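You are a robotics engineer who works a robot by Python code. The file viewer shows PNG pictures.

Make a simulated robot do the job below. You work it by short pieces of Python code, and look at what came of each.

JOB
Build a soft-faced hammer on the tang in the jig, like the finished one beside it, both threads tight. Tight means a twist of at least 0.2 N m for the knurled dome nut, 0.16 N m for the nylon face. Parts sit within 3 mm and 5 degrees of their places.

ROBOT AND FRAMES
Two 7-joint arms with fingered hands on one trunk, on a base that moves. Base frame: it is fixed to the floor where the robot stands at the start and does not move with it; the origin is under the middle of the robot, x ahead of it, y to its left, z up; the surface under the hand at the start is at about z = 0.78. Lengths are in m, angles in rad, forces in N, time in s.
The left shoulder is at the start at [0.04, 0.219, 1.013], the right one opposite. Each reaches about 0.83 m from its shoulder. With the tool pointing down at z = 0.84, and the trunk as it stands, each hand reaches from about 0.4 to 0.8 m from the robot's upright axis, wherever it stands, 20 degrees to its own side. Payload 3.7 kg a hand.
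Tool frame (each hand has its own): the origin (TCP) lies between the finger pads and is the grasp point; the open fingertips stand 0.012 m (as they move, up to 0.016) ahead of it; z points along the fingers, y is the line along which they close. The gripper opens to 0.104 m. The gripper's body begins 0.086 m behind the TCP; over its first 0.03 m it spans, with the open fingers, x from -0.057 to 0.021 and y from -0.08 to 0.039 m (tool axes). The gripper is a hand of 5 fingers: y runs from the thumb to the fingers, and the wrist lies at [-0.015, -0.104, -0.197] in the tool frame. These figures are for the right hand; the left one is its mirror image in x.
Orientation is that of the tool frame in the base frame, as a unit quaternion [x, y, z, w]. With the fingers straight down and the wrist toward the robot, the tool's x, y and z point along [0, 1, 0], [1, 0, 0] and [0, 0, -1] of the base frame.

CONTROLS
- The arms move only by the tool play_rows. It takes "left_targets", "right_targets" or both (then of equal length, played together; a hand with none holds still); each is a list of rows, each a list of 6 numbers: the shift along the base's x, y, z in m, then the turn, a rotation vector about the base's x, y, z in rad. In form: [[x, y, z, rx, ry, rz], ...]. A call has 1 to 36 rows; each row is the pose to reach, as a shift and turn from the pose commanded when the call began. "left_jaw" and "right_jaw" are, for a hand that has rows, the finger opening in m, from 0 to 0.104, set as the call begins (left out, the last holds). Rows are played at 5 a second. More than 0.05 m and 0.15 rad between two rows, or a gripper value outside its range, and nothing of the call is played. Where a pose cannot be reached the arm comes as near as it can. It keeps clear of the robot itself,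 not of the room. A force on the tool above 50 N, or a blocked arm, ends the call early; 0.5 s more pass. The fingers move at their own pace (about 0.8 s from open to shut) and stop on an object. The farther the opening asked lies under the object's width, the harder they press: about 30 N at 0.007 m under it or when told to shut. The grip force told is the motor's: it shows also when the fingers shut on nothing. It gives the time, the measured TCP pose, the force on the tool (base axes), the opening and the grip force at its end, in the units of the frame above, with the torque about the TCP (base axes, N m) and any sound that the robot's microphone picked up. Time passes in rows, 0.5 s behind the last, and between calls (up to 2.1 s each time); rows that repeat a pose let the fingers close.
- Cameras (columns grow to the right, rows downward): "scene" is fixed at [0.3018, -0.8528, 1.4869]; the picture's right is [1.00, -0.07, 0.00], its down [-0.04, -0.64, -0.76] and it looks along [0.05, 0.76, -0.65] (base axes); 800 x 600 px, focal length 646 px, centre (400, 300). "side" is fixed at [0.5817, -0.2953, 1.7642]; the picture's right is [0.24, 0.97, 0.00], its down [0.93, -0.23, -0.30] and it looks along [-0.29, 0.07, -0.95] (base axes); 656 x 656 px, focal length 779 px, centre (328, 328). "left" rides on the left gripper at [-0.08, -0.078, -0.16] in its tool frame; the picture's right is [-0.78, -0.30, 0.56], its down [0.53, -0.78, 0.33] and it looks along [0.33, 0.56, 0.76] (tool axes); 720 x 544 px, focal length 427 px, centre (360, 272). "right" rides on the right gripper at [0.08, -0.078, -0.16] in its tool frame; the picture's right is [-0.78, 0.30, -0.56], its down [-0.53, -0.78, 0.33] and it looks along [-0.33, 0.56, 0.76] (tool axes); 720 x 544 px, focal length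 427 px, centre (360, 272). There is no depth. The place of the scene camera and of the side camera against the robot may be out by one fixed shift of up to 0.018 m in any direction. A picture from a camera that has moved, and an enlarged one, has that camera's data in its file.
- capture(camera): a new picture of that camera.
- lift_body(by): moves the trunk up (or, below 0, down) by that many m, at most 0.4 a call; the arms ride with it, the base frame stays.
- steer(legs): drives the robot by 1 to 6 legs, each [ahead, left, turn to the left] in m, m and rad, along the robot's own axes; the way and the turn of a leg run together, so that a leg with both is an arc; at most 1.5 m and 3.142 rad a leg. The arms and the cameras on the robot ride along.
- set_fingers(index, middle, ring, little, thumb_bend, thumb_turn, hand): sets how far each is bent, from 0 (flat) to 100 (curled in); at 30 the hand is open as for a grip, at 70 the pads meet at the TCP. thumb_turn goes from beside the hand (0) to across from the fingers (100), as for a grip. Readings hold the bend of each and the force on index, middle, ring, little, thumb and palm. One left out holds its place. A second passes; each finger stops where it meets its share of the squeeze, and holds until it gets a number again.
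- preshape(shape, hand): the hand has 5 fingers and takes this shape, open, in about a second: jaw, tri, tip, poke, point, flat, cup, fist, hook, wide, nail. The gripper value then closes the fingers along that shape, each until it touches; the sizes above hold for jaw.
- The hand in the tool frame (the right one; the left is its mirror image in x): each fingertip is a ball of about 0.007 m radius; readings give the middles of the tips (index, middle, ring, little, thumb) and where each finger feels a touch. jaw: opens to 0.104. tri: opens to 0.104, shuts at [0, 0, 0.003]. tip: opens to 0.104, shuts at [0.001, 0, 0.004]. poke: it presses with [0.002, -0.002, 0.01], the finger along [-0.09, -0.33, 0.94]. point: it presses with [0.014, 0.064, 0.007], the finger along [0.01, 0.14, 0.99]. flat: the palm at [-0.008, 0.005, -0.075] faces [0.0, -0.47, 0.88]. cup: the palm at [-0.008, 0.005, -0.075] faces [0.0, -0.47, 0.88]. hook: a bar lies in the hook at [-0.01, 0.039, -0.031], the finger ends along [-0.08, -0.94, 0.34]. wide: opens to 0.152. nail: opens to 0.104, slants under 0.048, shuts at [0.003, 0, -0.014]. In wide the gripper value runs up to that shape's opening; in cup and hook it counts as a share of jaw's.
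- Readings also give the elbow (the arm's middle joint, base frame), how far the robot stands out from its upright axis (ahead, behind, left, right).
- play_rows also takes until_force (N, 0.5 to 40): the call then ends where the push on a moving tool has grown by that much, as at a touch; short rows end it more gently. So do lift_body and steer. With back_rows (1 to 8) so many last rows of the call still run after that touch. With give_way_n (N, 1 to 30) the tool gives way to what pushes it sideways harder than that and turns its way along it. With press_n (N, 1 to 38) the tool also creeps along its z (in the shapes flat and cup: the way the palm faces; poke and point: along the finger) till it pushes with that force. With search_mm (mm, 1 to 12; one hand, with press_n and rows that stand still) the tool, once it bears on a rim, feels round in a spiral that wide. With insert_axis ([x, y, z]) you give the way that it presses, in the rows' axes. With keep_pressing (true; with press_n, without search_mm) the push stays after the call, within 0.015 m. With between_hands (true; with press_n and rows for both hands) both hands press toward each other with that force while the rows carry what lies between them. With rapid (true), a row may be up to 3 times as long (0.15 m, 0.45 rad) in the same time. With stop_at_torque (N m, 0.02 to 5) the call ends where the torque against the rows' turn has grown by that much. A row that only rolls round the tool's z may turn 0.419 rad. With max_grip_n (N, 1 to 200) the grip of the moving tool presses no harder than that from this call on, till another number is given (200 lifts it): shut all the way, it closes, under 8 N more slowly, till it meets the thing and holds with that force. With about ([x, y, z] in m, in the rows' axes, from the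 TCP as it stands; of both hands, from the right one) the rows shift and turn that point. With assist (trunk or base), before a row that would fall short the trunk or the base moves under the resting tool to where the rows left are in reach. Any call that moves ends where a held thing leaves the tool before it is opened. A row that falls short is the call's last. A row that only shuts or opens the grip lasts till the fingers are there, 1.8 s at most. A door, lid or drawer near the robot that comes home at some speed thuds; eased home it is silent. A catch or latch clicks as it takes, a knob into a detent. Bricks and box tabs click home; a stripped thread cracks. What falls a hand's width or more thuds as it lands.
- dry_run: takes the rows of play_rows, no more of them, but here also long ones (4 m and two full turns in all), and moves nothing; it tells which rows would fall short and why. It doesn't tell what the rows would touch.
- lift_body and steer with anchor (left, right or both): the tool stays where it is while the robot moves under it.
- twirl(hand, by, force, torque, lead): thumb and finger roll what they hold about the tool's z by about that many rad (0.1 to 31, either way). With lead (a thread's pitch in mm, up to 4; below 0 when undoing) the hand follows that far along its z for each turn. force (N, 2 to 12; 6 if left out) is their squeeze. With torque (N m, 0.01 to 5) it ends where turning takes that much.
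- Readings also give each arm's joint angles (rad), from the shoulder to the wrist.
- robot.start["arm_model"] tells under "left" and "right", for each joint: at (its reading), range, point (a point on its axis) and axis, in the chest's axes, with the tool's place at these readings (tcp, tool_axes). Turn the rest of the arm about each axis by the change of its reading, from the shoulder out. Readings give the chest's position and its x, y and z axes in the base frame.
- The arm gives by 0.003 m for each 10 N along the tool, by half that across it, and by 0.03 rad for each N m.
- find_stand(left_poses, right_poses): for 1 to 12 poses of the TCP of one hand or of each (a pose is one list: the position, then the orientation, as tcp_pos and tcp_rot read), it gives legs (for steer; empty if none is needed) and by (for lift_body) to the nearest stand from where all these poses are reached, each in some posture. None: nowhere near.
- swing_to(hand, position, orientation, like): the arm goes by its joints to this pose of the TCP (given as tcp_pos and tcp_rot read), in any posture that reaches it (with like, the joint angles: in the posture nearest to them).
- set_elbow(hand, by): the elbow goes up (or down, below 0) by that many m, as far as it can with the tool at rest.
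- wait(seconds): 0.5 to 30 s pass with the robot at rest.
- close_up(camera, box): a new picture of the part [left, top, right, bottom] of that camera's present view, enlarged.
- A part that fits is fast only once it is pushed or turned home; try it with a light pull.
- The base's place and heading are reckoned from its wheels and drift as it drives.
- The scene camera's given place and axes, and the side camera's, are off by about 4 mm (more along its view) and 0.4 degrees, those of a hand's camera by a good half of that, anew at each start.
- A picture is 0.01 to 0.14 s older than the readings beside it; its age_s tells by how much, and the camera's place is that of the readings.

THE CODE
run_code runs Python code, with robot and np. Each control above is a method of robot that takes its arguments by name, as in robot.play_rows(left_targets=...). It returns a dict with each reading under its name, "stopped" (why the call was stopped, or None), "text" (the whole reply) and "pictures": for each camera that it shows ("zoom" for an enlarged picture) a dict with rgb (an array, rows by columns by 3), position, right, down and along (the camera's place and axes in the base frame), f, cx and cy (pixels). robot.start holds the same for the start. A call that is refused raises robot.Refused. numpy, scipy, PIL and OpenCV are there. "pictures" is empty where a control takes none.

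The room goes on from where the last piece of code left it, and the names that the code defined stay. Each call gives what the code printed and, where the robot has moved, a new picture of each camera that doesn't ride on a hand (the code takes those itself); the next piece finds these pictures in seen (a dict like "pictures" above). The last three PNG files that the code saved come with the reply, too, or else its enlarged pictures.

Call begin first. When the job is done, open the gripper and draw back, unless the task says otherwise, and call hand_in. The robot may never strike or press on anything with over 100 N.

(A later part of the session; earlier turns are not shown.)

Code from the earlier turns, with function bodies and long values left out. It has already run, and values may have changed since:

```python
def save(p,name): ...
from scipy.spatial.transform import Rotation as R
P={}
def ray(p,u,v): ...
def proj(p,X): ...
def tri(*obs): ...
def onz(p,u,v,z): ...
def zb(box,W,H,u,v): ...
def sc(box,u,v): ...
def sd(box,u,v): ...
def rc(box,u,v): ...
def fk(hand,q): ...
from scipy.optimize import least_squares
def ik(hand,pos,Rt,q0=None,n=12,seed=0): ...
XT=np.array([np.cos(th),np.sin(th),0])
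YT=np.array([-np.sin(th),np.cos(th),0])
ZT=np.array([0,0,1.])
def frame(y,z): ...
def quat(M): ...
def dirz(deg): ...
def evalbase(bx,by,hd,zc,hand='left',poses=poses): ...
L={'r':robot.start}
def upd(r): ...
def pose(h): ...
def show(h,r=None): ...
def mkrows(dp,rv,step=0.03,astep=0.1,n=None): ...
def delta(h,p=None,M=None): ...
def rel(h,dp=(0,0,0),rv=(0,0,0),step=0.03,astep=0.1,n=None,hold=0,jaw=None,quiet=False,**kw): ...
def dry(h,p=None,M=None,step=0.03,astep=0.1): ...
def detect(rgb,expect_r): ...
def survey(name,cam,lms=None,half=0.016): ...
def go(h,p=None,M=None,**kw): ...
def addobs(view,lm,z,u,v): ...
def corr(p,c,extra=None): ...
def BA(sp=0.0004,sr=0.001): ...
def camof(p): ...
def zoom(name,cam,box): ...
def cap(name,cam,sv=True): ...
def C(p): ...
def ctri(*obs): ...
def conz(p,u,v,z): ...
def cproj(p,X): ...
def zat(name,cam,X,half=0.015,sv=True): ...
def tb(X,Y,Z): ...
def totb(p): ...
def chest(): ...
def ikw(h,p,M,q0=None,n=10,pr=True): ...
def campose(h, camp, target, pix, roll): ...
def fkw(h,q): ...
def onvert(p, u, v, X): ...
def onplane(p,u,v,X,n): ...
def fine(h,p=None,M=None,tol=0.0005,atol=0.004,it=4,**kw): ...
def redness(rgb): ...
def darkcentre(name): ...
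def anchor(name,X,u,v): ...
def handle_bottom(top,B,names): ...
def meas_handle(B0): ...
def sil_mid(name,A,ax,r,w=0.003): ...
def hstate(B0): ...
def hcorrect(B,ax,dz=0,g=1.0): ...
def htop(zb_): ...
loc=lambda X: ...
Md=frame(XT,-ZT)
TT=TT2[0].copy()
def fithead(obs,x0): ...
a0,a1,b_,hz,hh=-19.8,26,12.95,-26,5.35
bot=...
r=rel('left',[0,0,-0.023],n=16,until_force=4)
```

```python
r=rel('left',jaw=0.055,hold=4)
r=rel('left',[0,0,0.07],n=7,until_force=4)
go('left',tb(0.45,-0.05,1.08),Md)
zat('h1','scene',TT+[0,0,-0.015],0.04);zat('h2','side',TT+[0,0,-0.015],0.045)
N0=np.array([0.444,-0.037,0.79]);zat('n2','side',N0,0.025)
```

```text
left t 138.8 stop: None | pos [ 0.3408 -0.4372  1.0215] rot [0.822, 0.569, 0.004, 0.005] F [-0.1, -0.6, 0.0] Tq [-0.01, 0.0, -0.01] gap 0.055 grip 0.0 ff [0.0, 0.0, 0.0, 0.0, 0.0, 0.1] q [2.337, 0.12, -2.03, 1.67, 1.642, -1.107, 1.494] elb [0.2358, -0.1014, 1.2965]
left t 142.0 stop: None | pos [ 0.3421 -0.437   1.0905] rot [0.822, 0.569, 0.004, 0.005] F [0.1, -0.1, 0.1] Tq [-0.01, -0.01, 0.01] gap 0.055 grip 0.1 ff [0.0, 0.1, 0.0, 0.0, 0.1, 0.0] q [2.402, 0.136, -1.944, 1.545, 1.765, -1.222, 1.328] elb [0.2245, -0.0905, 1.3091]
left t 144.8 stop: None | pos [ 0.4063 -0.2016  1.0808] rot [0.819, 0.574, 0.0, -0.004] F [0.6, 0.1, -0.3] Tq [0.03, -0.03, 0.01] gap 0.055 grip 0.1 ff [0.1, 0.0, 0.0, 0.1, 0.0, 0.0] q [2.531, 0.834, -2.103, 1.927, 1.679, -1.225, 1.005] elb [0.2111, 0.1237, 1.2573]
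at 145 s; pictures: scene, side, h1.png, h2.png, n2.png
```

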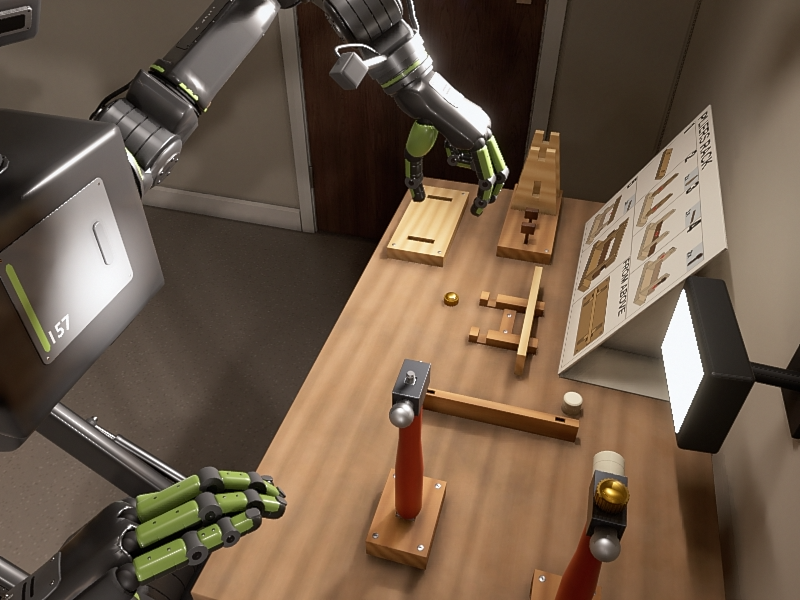

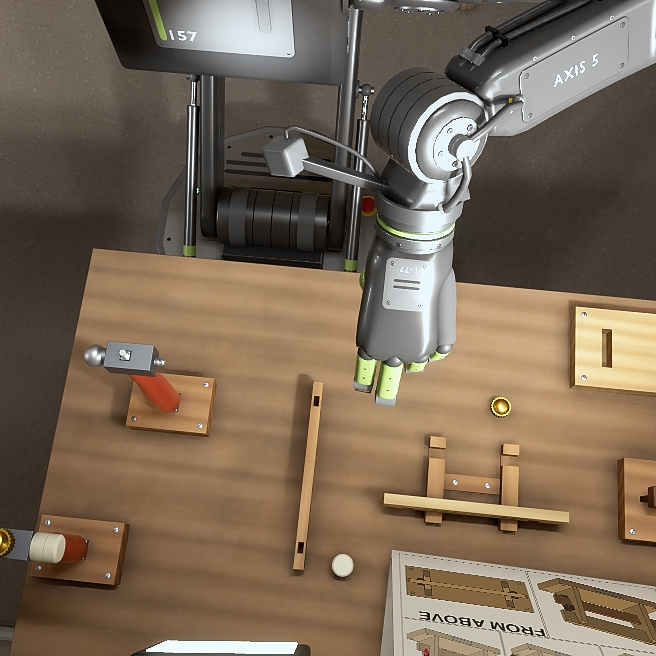

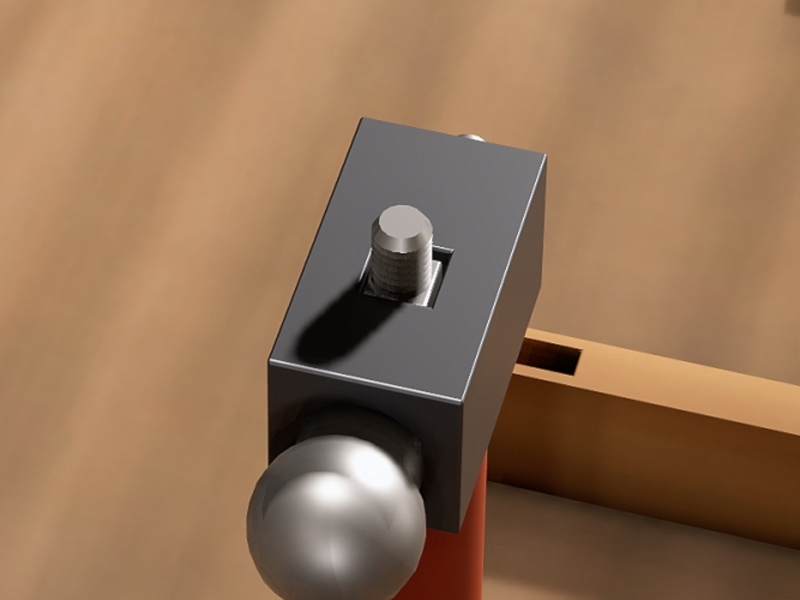

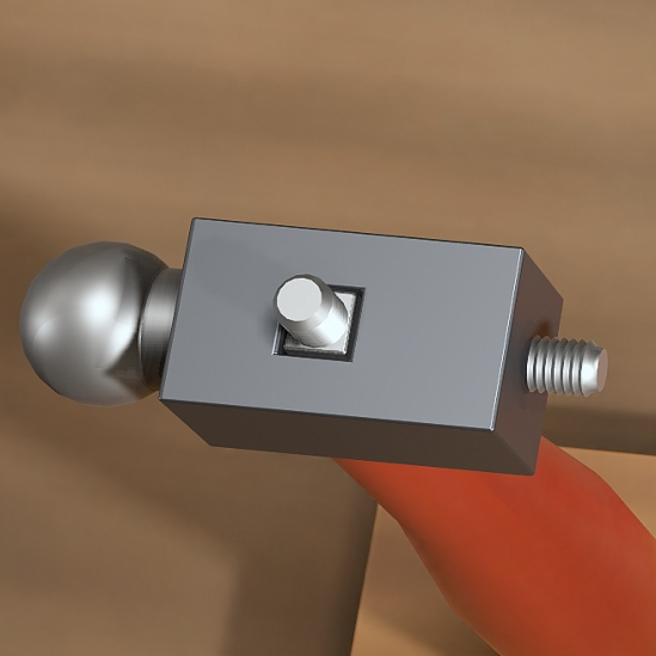

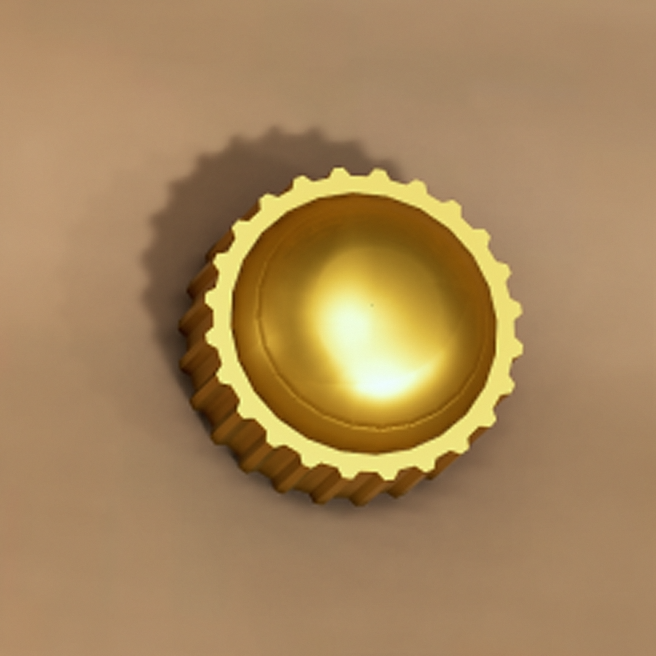

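```python
TT3=ctri(('h1',402,222),('h2',299,300));print(totb(TT3[0]-TT)*1000,TT3[1])
top,bot,rv,Rm=fithead([('h1',(a1,b_,0),362,117),('h1',(a1,-b_,0),547,154),('h1',(a0,-b_,0),463,402),('h1',(a0,b_,0),268,361),('h1',(a0,-b_,hz),459,533),
('h2',(a0,b_,0),191,217),('h2',(a1,b_,0),523,247),('h2',(a1,-b_,0),494,431),('h2',(a0,-b_,0),159,399),('h2',(a1,-b_,hz),534,475),('h2',(a1,b_,hz),563,299)],TT+[0,0,-0.009])
zat('n1','scene',N0,0.025);F0=np.array([0.581,-0.276,0.795]);zat('f1','scene',F0,0.03);zat('f2','side',F0,0.03)
```

```text
[ 0.1683 -0.1128 -0.0984] [0. 0.]
rms 0.98 max 3.0 top [ 0.5   0.23 -9.62] bottom [  0.51   0.05 -35.62] rot(tb) [-0.0067 -0.0002  0.0128]
at 145 s; pictures: n1.png, f1.png, f2.png
```

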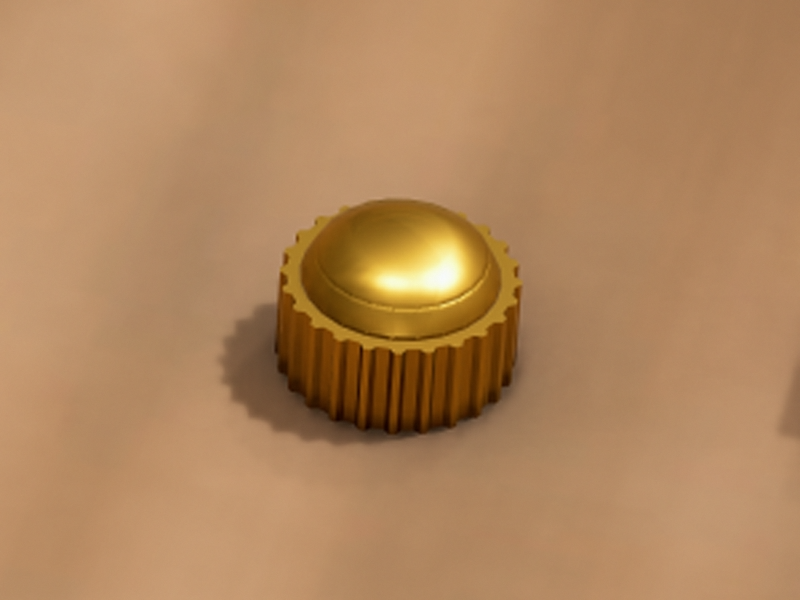

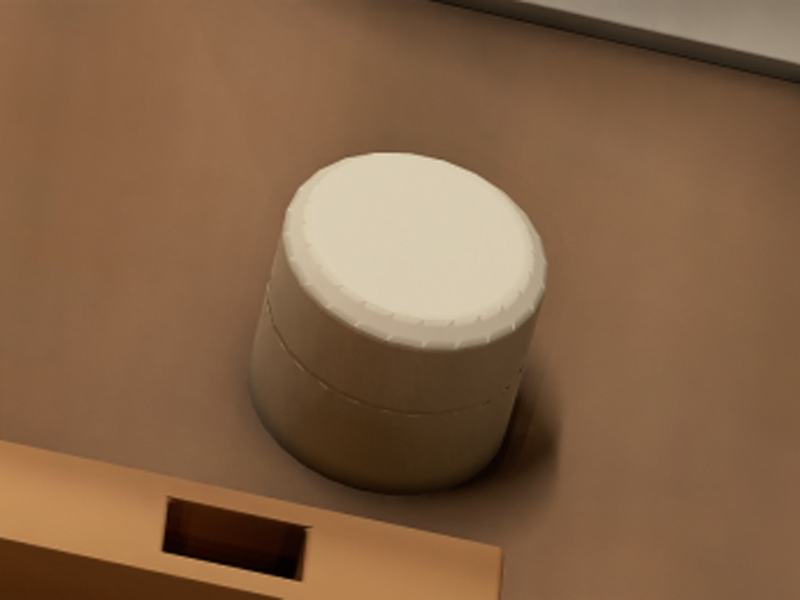

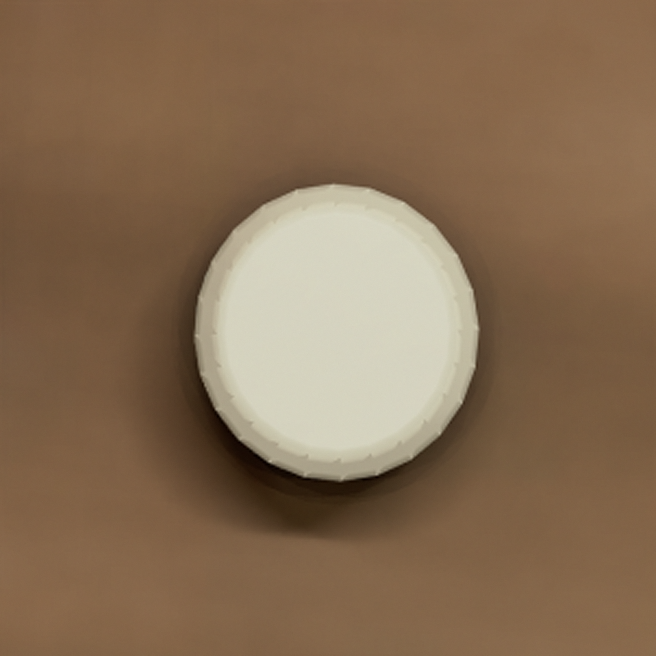

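```python
Nt,e=ctri(('n1',401,278),('n2',364,323));print('nut ring',Nt,totb(Nt),e,'dia',np.linalg.norm(conz('n2',205,298,Nt[2])-conz('n2',523,348,Nt[2])))
dcam=(Nt-C('n1')['position']);dcam[2]=0;dcam/=np.linalg.norm(dcam)
print('nut bottom',onvert('n1',397,435,Nt-dcam*0.0122))
Ft,e=ctri(('f1',415,238),('f2',337,332));print('face top',Ft,totb(Ft),e,'dia',np.linalg.norm(conz('f2',194,335,Ft[2])-conz('f2',480,329,Ft[2])))
print('rack leg',totb(conz('SD' if 'SD' in P else 'side0',503,444,0.80)),totb(conz('side0',445,437,0.80)))
r=upd(robot.preshape(shape='tip',hand='left'));print(r['left_fingertips'],r['left_bend'])
Mn=frame(dirz(-65),-ZT);pn=np.r_[Nt[:2],0.7925]
go('left',pn+[0,0,0.10],Mn,jaw=0.042);print(L['r']['left_fingertips'])
go('left',pn+[0,0,0.03],Mn,step=0.015,hold=1)
zat('l','left',Nt,0.05);zat('n1','scene',Nt+[0,0,0.015],0.06)
```

```text
nut ring [ 0.4444 -0.0343  0.7907] [0.4293 0.1198 0.7907] [0. 0.] dia 0.025066746761956447
nut bottom [ 0.4431 -0.0464  0.7797]
face top [ 0.5814 -0.2753  0.8033] [ 0.6405 -0.0599  0.8033] [0.0002 0.0002] dia 0.025747962534725236
rack leg [0.4779 0.1218 0.8   ] [0.4768 0.0504 0.8   ]
[[0.0001, 0.0579, 0.0021], [0.0084, -0.0026, -0.0459], [0.0252, -0.0073, -0.056], [0.0364, -0.0084, -0.0618], [-0.0007, -0.0583, 0.0023]] [31.0, 91.0, 95.0, 96.0, 33.0, 97.0]
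left t 148.9 stop: None | pos [ 0.4442 -0.0318  0.8917] rot [0.976, 0.218, -0.001, 0.002] F [0.5, 0.5, -0.2] Tq [0.05, -0.02, -0.02] gap 0.0429 grip 0.0 ff [0.0, 0.0, 0.2, 0.0, 0.0, 0.0] q [2.084, 1.417, -2.124, 1.751, 1.991, -0.951, -0.604] elb [0.1706, 0.2329, 1.1052]
  !! short by [ 0.0002 -0.0025  0.0008] [ 0.0043 -0.0011 -0.0032]
[[0.0003, 0.0275, 0.0034], [0.0092, -0.0039, -0.0468], [0.0252, -0.0073, -0.056], [0.0368, -0.0096, -0.0614], [0.0005, -0.0292, 0.0038]]
left t 150.4 stop: None | pos [ 0.4457 -0.0358  0.8215] rot [0.977, 0.212, -0.003, 0.001] F [-0.6, -0.1, -1.1] Tq [0.0, -0.01, 0.03] gap 0.0429 grip 0.0 ff [0.0, 0.1, 0.0, 0.1, 0.0, 0.0] q [1.901, 1.382, -2.159, 1.724, 2.016, -0.759, -0.707] elb [0.182, 0.2231, 1.0947]
  !! short by [-0.0013  0.0015  0.001 ] [ 0.0033 -0.0054  0.009 ]
at 150 s; pictures: scene, side, l.png, n1.png
```

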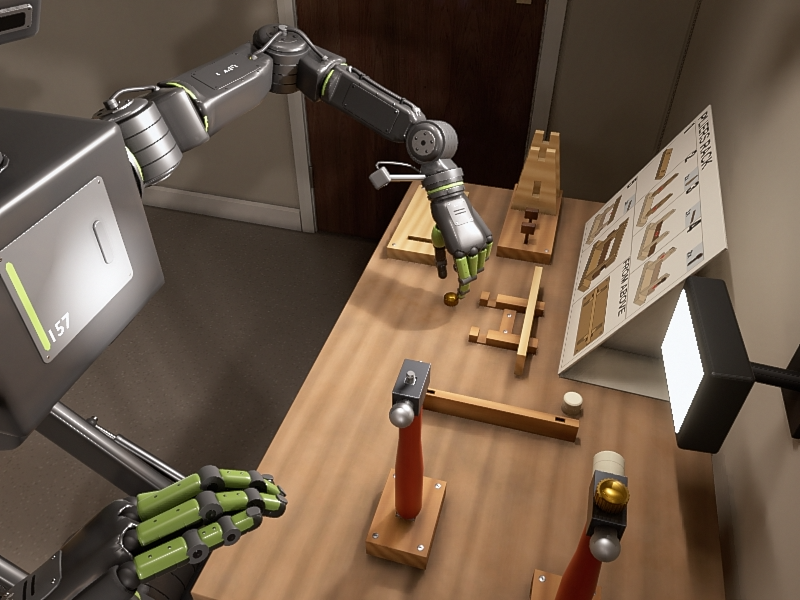

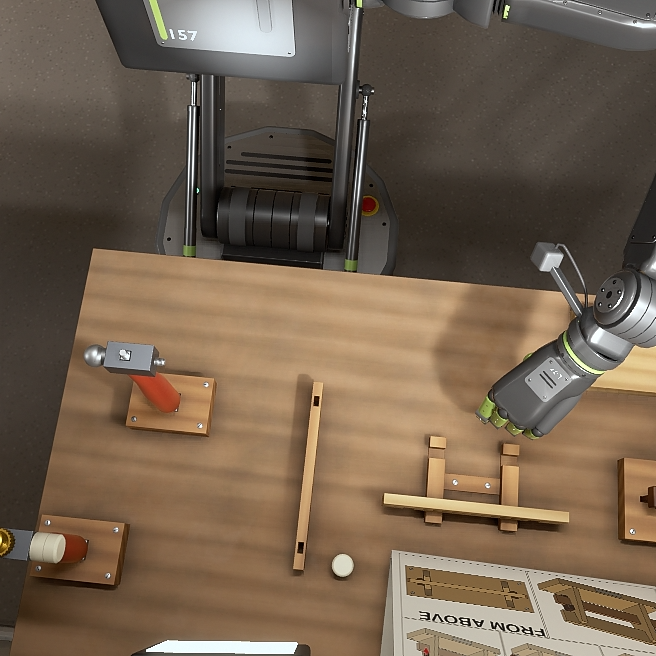

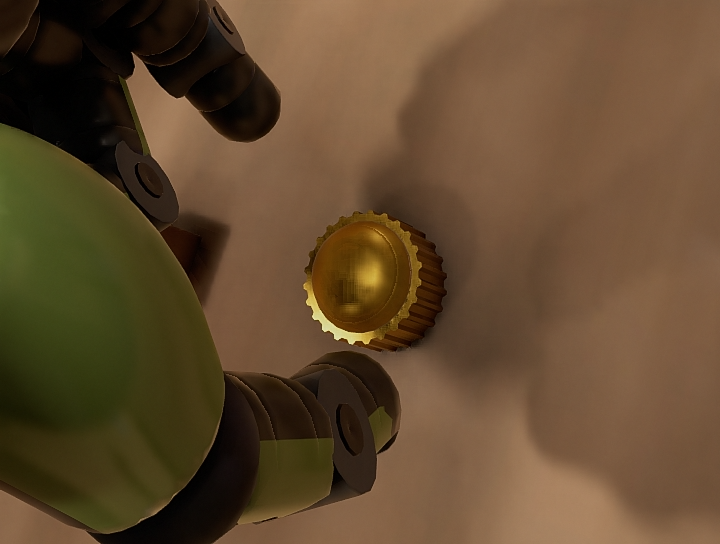

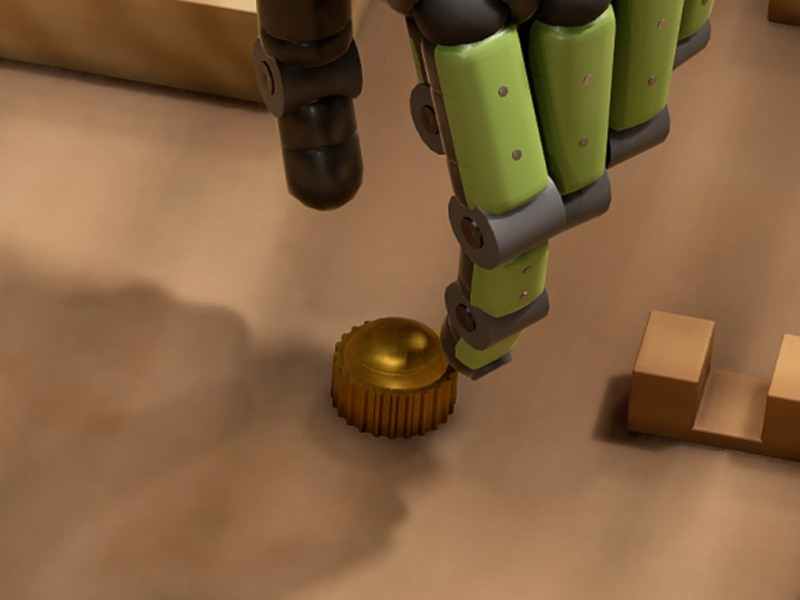

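```python
MS=[]
def mountsample(name,h='left'):
    p,M=pose(h);c=P[name];MS.append(np.r_[M.T@(c['position']-p),M.T@c['right'],M.T@c['down'],M.T@c['along']]);print('mount',MS[-1][:3],'mean',np.mean(MS,0)[:3])
mountsample('l')
X=conz('l',363,278,Nt[2]);print('seen',X,'vs',Nt)
p,M=pose('left');print('in tool',M.T@(X-p))
r=go('left',np.r_[(X[:2]+p[:2]*0+Nt[:2])/2,0.80],Mn,step=0.008,hold=1,until_force=3)
zat('l','left',Nt,0.04);mountsample('l')
zat('n1','scene',Nt+[0,0,0.005],0.04)
```

```text
mount [-0.0825 -0.0799 -0.16  ] mean [-0.0825 -0.0799 -0.16  ]
seen [ 0.4438 -0.0331  0.7907] vs [ 0.4444 -0.0343  0.7907]
in tool [-0.0004 -0.0032  0.0308]
left t 151.7 stop: None | pos [ 0.4425 -0.033   0.8014] rot [0.976, 0.217, 0.003, 0.0] F [0.3, 0.9, 0.2] Tq [-0.01, 0.0, -0.06] gap 0.0429 grip 0.1 ff [0.0, 0.0, 0.1, 0.1, 0.0, 0.0] q [1.854, 1.382, -2.169, 1.728, 1.998, -0.696, -0.717] elb [0.1801, 0.2273, 1.0914]
  !! short by [ 0.0016 -0.0007 -0.0014] [-0.0013  0.0059 -0.0012]
mount [-0.0815 -0.0777 -0.161 ] mean [-0.082  -0.0788 -0.1605]
at 152 s; pictures: scene, side, l.png, n1.png
```

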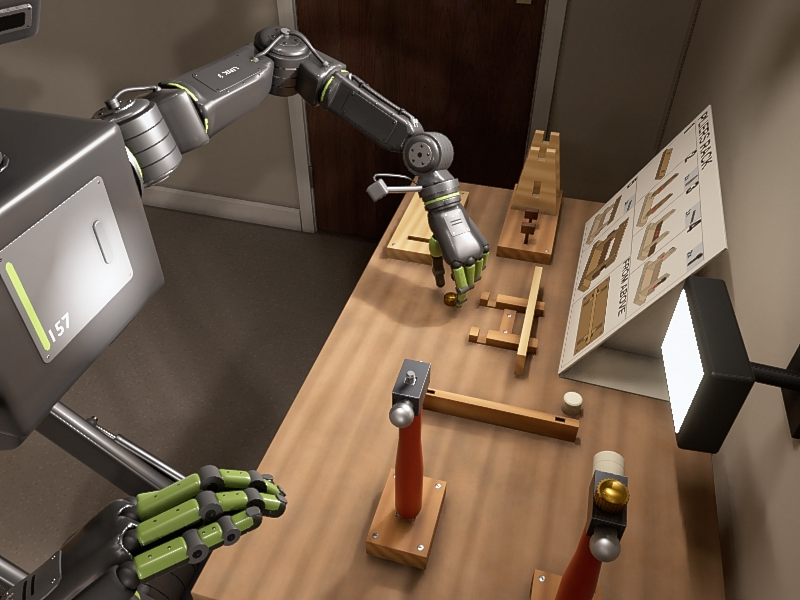

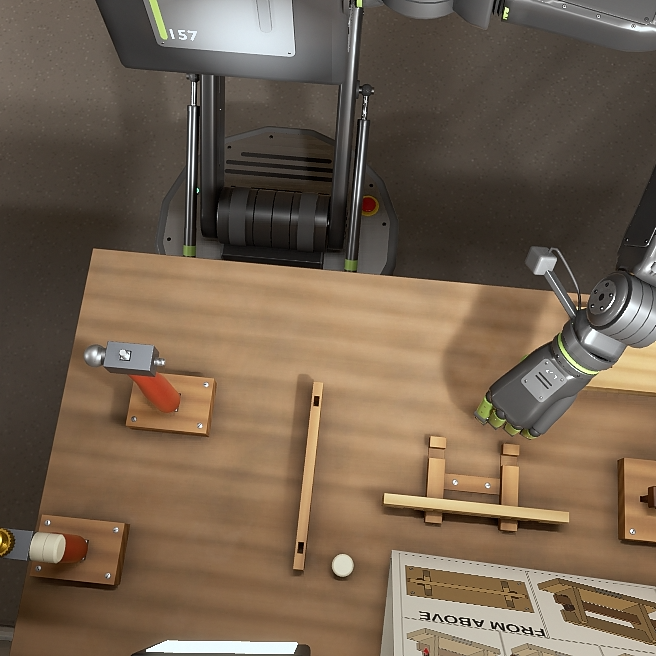

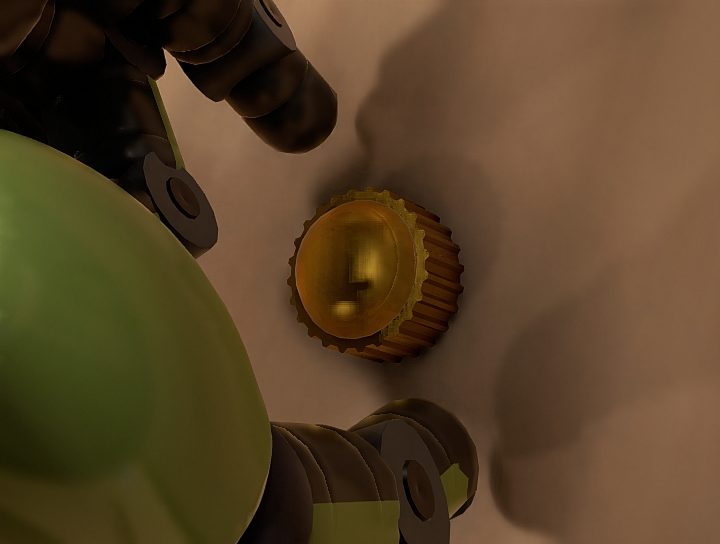

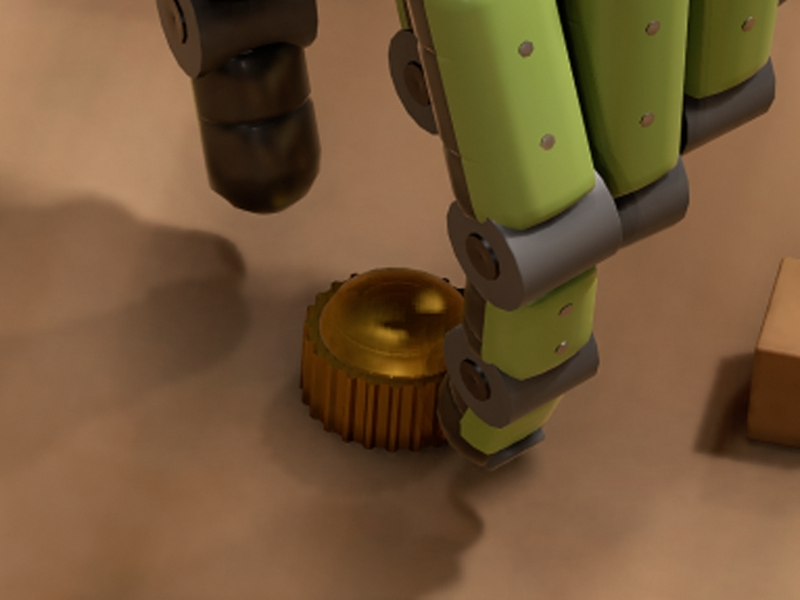

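```python
p,M=pose('left')
ti=ctri(('l',297,112),('n1',492,410));tt=ctri(('l',422,455),('n1',262,160))
print('index',M.T@(ti[0]-p),ti[1],'thumb',M.T@(tt[0]-p),tt[1],'nut',M.T@(Nt-p))
ft=np.array(L['r']['left_fingertips']);c=P['l'];pc=c['position']-M@np.array([-0.08,-0.078,-0.16]);print('tcp by cam',M.T@(pc-p))
print(cproj('l',pc+M@ft[0]),cproj('l',pc+M@ft[4]),cproj('n1',pc+M@ft[0]),cproj('n1',pc+M@ft[4]))
```

```text
index [-0.0012  0.0279  0.0044] [0. 0.] thumb [-0.0015 -0.029   0.0028] [0.0002 0.0002] nut [0.0012 0.0019 0.0107]
tcp by cam [-0.0015  0.0003 -0.001 ]
[290.4244 108.8935] [417.3776 455.8943] [492.6554 397.4488] [264.2061 160.2379]
at 152 s; pictures: none, as the robot has not moved
```

```python
r=rel('left',M@np.array([0.0025,0.0024,0.004]),n=2,hold=1,quiet=True)
r=rel('left',[0,0,-0.009],n=9,until_force=1.5)
zat('l','left',Nt,0.04);mountsample('l');zat('n1','scene',Nt+[0,0,0.005],0.04)
```

```text
left t 154.5 stop: stopped in row 7 (left hand): the force on the tool changed by as much as was asked; the commanded pose now lies on the row's line, as far along as the tool got | pos [ 0.4468 -0.0345  0.792 ] rot [0.976, 0.217, 0.004, -0.001] F [1.1, -0.1, -1.6] Tq [0.01, 0.05, 0.0] gap 0.0433 grip 0.0 ff [0.1, 0.1, 0.0, 0.0, 0.0, 0.1] q [1.82, 1.36, -2.166, 1.703, 2.018, -0.668, -0.738] elb [0.1867, 0.2204, 1.0912]
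mount [-0.0806 -0.0786 -0.1603] mean [-0.0816 -0.0787 -0.1604]
at 155 s; pictures: scene, side, l.png, n1.png
```

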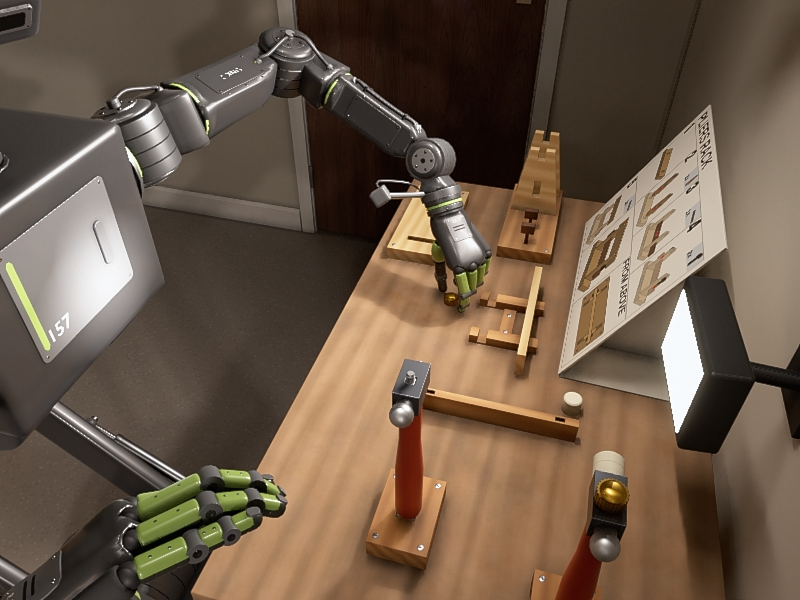

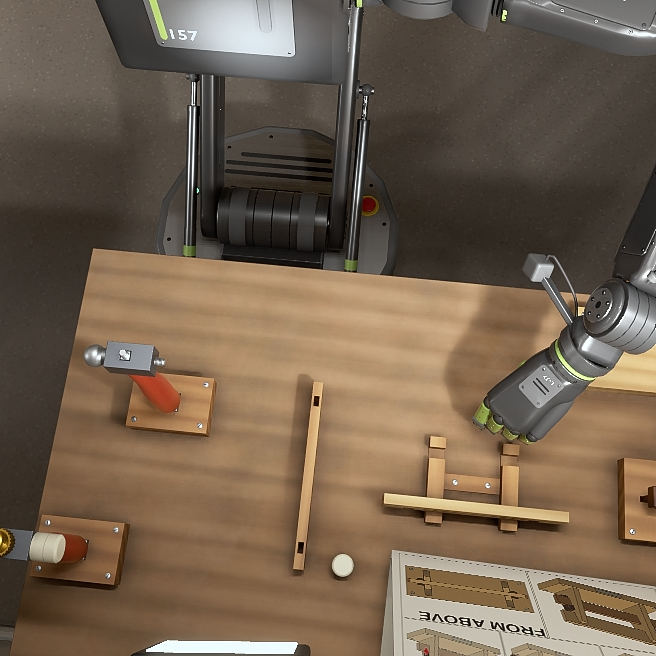

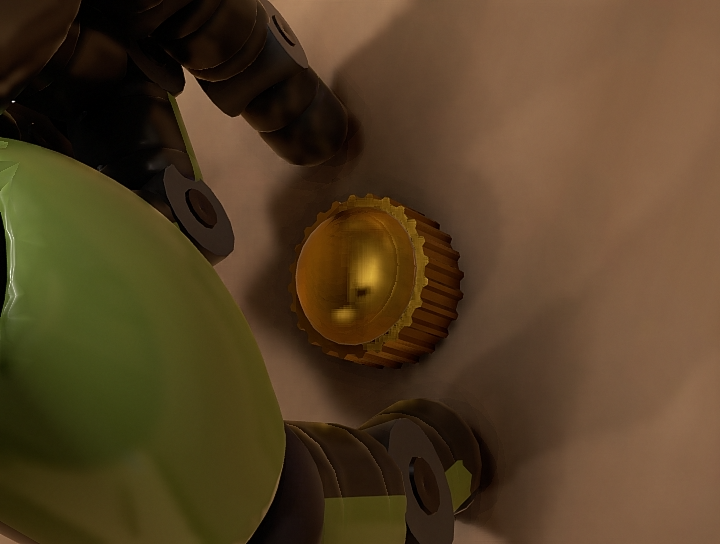

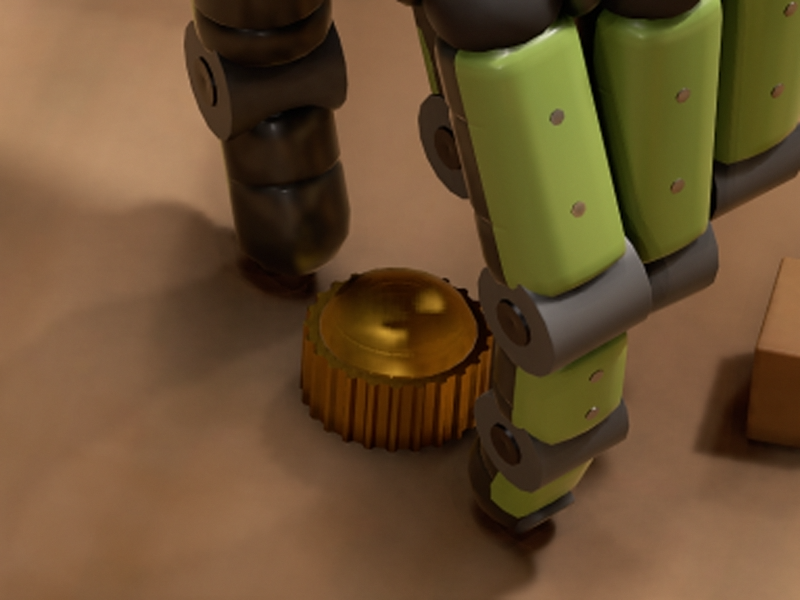

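```python
p,M=pose('left')
ti=ctri(('l',305,122),('n1',522,477));tt=ctri(('l',426,455),('n1',292,222))
print('index',ti,'thumb',tt);mid=(ti[0]+tt[0])/2;print('nut - mid in tool',M.T@(Nt-mid))
```

```text
index (array([ 0.4579, -0.0609,  0.7874]), array([0.0006, 0.0006])) thumb (array([ 0.4335, -0.0082,  0.7884]), array([0.0001, 0.0001]))
nut - mid in tool [-0.001  -0.0008 -0.0028]
at 155 s; pictures: none, as the robot has not moved
```

```python
r=rel('left',M@np.array([-0.0007,-0.0006,0.0]),n=1,hold=1,jaw=0.031,max_grip_n=9,quiet=True)
r=rel('left',jaw=0.0,hold=6,max_grip_n=9);print(r['left_fingertips'],r.get('left_touch'))
r=rel('left',[0,0,0.03],step=0.006,hold=1);print(r.get('left_touch'))
zat('l','left',pose('left')[0],0.04);mountsample('l');zat('n1','scene',pose('left')[0],0.04)
```

```text
left t 158.0 stop: None | pos [ 0.4463 -0.034   0.7923] rot [0.976, 0.217, 0.004, -0.001] F [1.3, 0.3, 1.6] Tq [-0.01, -0.03, -0.01] gap 0.0168 grip 8.9 ff [9.6, 0.0, 0.0, 0.1, 9.5, 0.0] q [1.82, 1.361, -2.166, 1.705, 2.016, -0.67, -0.738] elb [0.1839, 0.2201, 1.0906]
[[0.0003, 0.0163, 0.0043], [0.0085, -0.0018, -0.059], [0.025, -0.005, -0.0643], [0.0371, -0.0056, -0.0707], [-0.0002, -0.0181, 0.0029]] [[-0.0007, 0.0121, 0.0046], None, None, None, [0.0005, -0.0128, 0.0044]]
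left t 159.3 stop: None | pos [ 0.446  -0.0341  0.8229] rot [0.976, 0.217, 0.004, -0.001] F [0.1, 0.6, 0.0] Tq [0.01, 0.04, -0.01] gap 0.0168 grip 8.7 ff [9.0, 0.1, 0.0, 0.0, 8.9, 0.0] q [1.878, 1.391, -2.124, 1.733, 1.981, -0.761, -0.681] elb [0.1793, 0.2245, 1.0958]
[[-0.0014, 0.0121, 0.0038], None, None, None, [0.0002, -0.013, 0.0028]]
mount [-0.0809 -0.0777 -0.16  ] mean [-0.0814 -0.0784 -0.1603]
at 159 s; pictures: scene, side, l.png, n1.png
```

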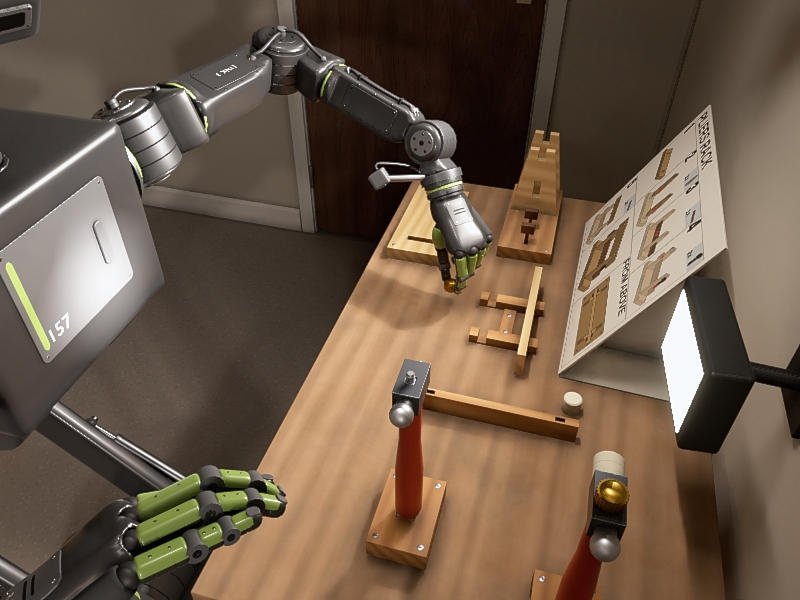

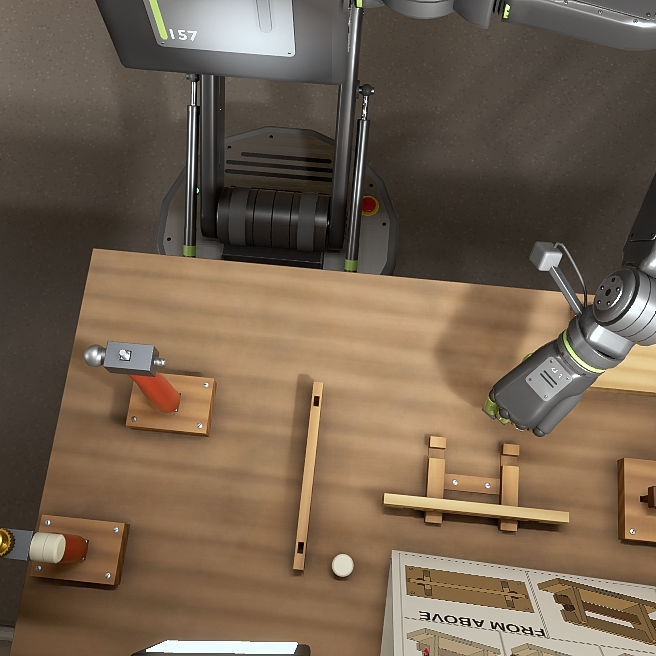

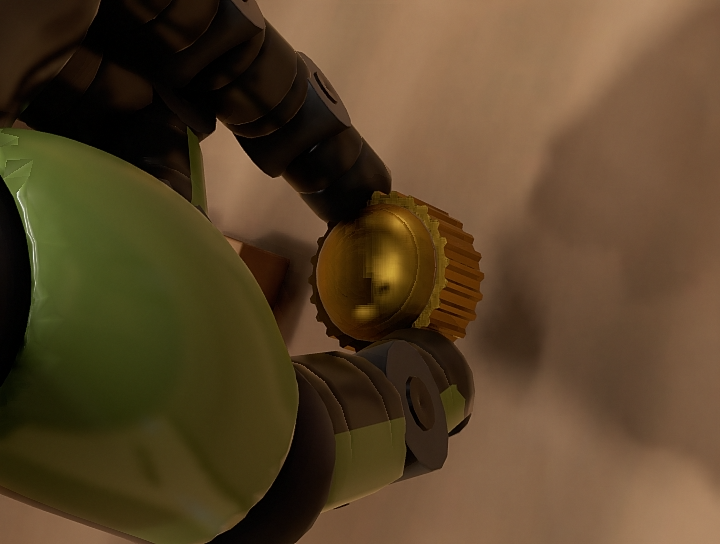

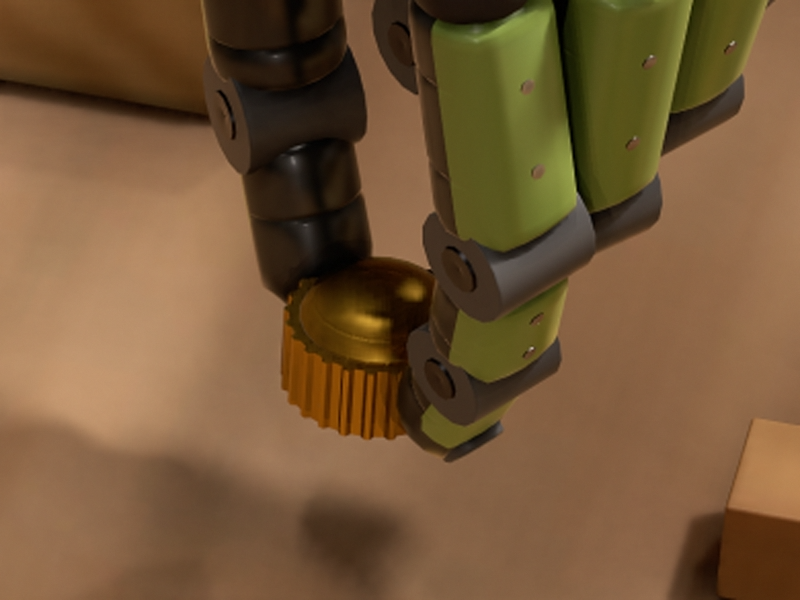

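```python
TT=TT3[0].copy();Mn2=frame(dirz(-35),-ZT)
go('left',tb(0.44,0.05,1.09),frame(dirz(-50),-ZT),step=0.025)
go('left',TT+[0,0,0.05],Mn2,step=0.025)
go('left',TT+[0,0,0.021],Mn2,step=0.008,hold=2)
print(L['r'].get('left_touch'),[(k,L['r'][k]) for k in L['r'] if 'allow' in k])
Q=TT+[0,0,0.008]
zat('n1','scene',Q,0.03);zat('n2','right',Q,0.03);zat('l','left',Q,0.03);mountsample('l')
```

```text
left t 162.3 stop: None | pos [ 0.4313 -0.1063  1.0899] rot [0.94, 0.342, -0.002, -0.002] F [-0.2, 0.8, -0.3] Tq [0.01, 0.01, 0.01] gap 0.0168 grip 8.7 ff [8.8, 0.0, 0.1, 0.0, 9.0, 0.1] q [2.353, 1.169, -1.876, 1.745, 1.904, -1.286, 0.066] elb [0.2007, 0.1912, 1.1791]
  !! short by [-0.0007  0.0028  0.0001] [-0.0024 -0.0051  0.0002]
left t 166.1 stop: None | pos [ 0.3402 -0.4349  1.0872] rot [0.885, 0.465, -0.001, 0.001] F [0.4, -0.6, 0.1] Tq [0.03, 0.02, 0.01] gap 0.0168 grip 8.9 ff [8.8, 0.1, 0.0, 0.0, 8.8, 0.1] q [2.332, 0.232, -1.874, 1.59, 1.74, -1.141, 1.094] elb [0.2436, -0.0677, 1.2965]
  !! short by [ 0.0018 -0.001   0.0005] [ 0.0027 -0.0009 -0.0076]
left t 167.4 stop: None | pos [ 0.3429 -0.4347  1.0588] rot [0.888, 0.46, 0.0, 0.0] F [0.9, 0.4, 0.4] Tq [0.01, -0.03, 0.0] gap 0.0168 grip 8.5 ff [8.8, 0.0, 0.1, 0.0, 8.8, 0.0] q [2.307, 0.232, -1.918, 1.635, 1.695, -1.082, 1.138] elb [0.2478, -0.0704, 1.2904]
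[[-0.0015, 0.0119, 0.0038], None, None, None, [-0.0003, -0.0134, 0.0031]] [("left joints allow a turn about the tool's z of", [2.269, -1.396])]
mount [-0.0828 -0.0781 -0.1613] mean [-0.0817 -0.0784 -0.1605]
at 167 s; pictures: scene, side, n1.png, n2.png, l.png
```

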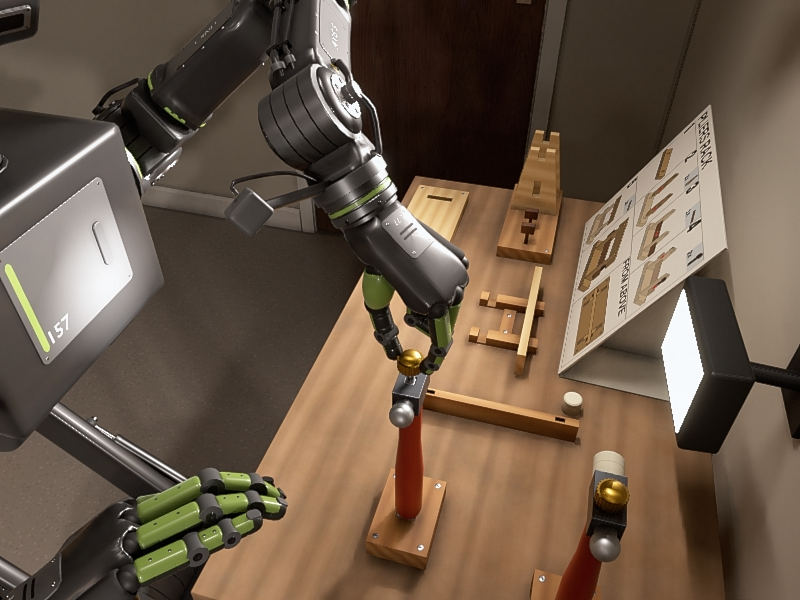

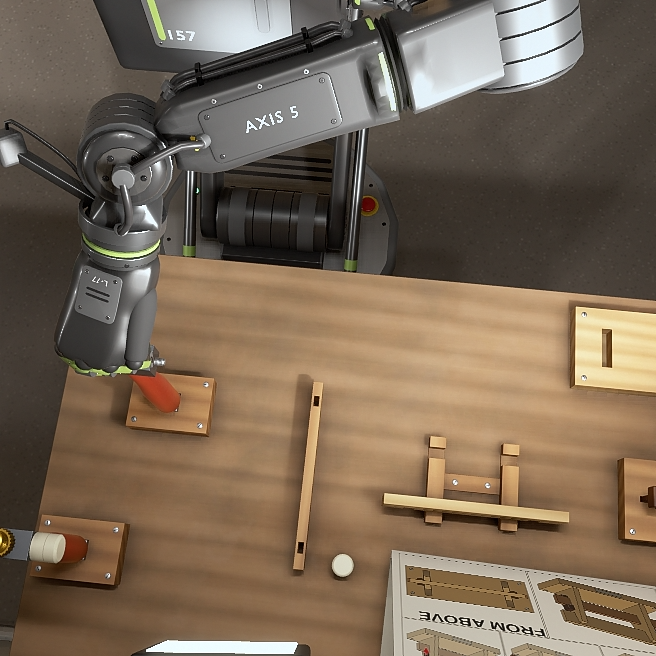

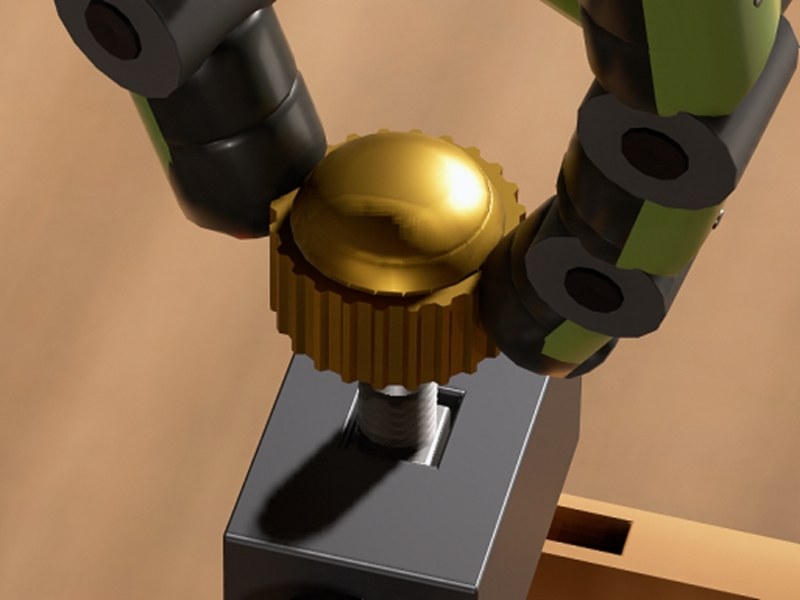

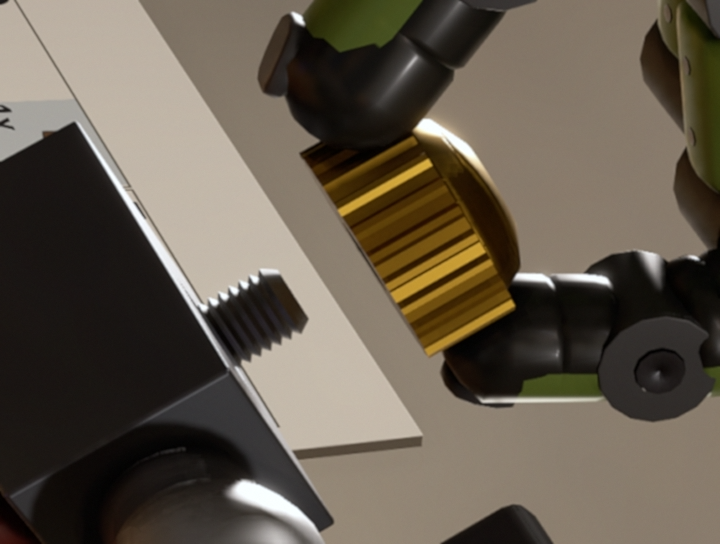

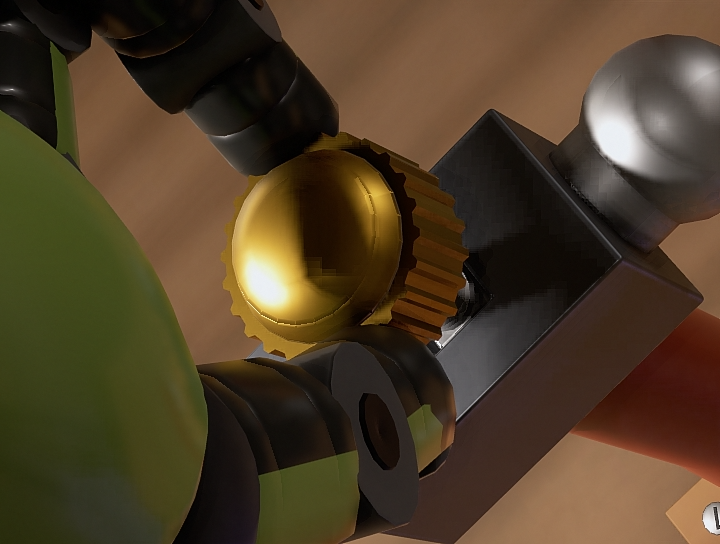

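```python
def fitcyl(obs,c0,ax0,ref=None):
    ax0=np.array(ax0,float);e1=np.cross(ax0,XT if abs(ax0@XT)<0.9 else YT);e1/=np.linalg.norm(e1);e2=np.cross(ax0,e1);an=np.linspace(0,2*np.pi,721)
    def un(x):
        Rr=R.from_rotvec(e1*x[3]+e2*x[4]).as_matrix();return x[:3],Rr@ax0,Rr@e1,Rr@e2
    cams={o[0]:C(o[0]) for o in obs}
    def f(x):
        c,ax,a,b=un(x);res=[]
        for n,s_,r_,u,v,*kind in obs:
            p=cams[n];cc=c+ax*s_
            if r_==0: res+=list(proj(p,cc)-[u,v]);continue
            if kind:  # silhouette end of that rim
                sd=np.cross(ax,cc-p['position']);sd/=np.linalg.norm(sd)
                ds=[proj(p,cc+sg*r_*sd)-[u,v] for sg in(1,-1)];res+=list(min(ds,key=np.linalg.norm));continue
            X=cc+r_*(np.outer(np.cos(an),a)+np.outer(np.sin(an),b))-p['position'];z=X@p['along']
            uv=np.c_[p['cx']+p['f']*(X@p['right'])/z,p['cy']+p['f']*(X@p['down'])/z]
            i=np.argmin(np.linalg.norm(uv[:-1]-[u,v],axis=1));t=uv[i+1]-uv[i];t/=np.linalg.norm(t);d=np.array([u,v])-uv[i];res.append(t[0]*d[1]-t[1]*d[0])
        return np.array(res)
    s=least_squares(f,np.r_[c0,0,0],x_scale=[1e-3]*3+[0.03]*2,diff_step=None,loss='soft_l1',f_scale=2);c,ax,_,_=un(s.x)
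    ref=TT if ref is None else ref
    print('res',np.round(s.fun,1),'\ncentre',np.round(totb(c-ref)*1000,2),'axis',totb(ax));return c,ax
print(anchor('n2',TT,292.5,294))
rn=0.0126
c,ax=fitcyl([('n2',0,rn,300,154,1),('n2',0,rn,429,357,1),('n2',0.011,rn,515,306,1),('n2',0,rn,364,257),
('n1',0.011,rn,269,212),('n1',0.011,rn,526,211),('n1',0.011,rn,383,309),('n1',0.011,rn,385,128),('n1',0.011,rn,297,279),('n1',0.011,rn,497,165),('n1',0,rn,400,390),('n1',0,rn,317,368),('n1',0,rn,479,366),('n1',0,rn,271,305)],TT+[0,0,0.008],ZT)
```

```text
[ -3.3759 -14.1735]
res [-3.4 -1.9  1.7 -0.4  0.8 -0.1  0.2 -0.9 -0.6 -1.1 -0.5  1.4 -3.9 -0.6 -1.8 -3.2 -1. ] 
centre [-0.09 -0.44  8.85] axis [-0.0181  0.002   0.9998]
at 167 s; pictures: none, as the robot has not moved
```

```python
p,M=pose('left')
r=rel('left',TT+[0,0,0.002]-c,np.cross(ax,ZT),n=4,hold=2,about=(c-p).tolist(),quiet=True)
zat('n1','scene',Q,0.03);zat('n2','right',Q,0.03)
```

```text
at 169 s; pictures: scene, side, n1.png, n2.png
```

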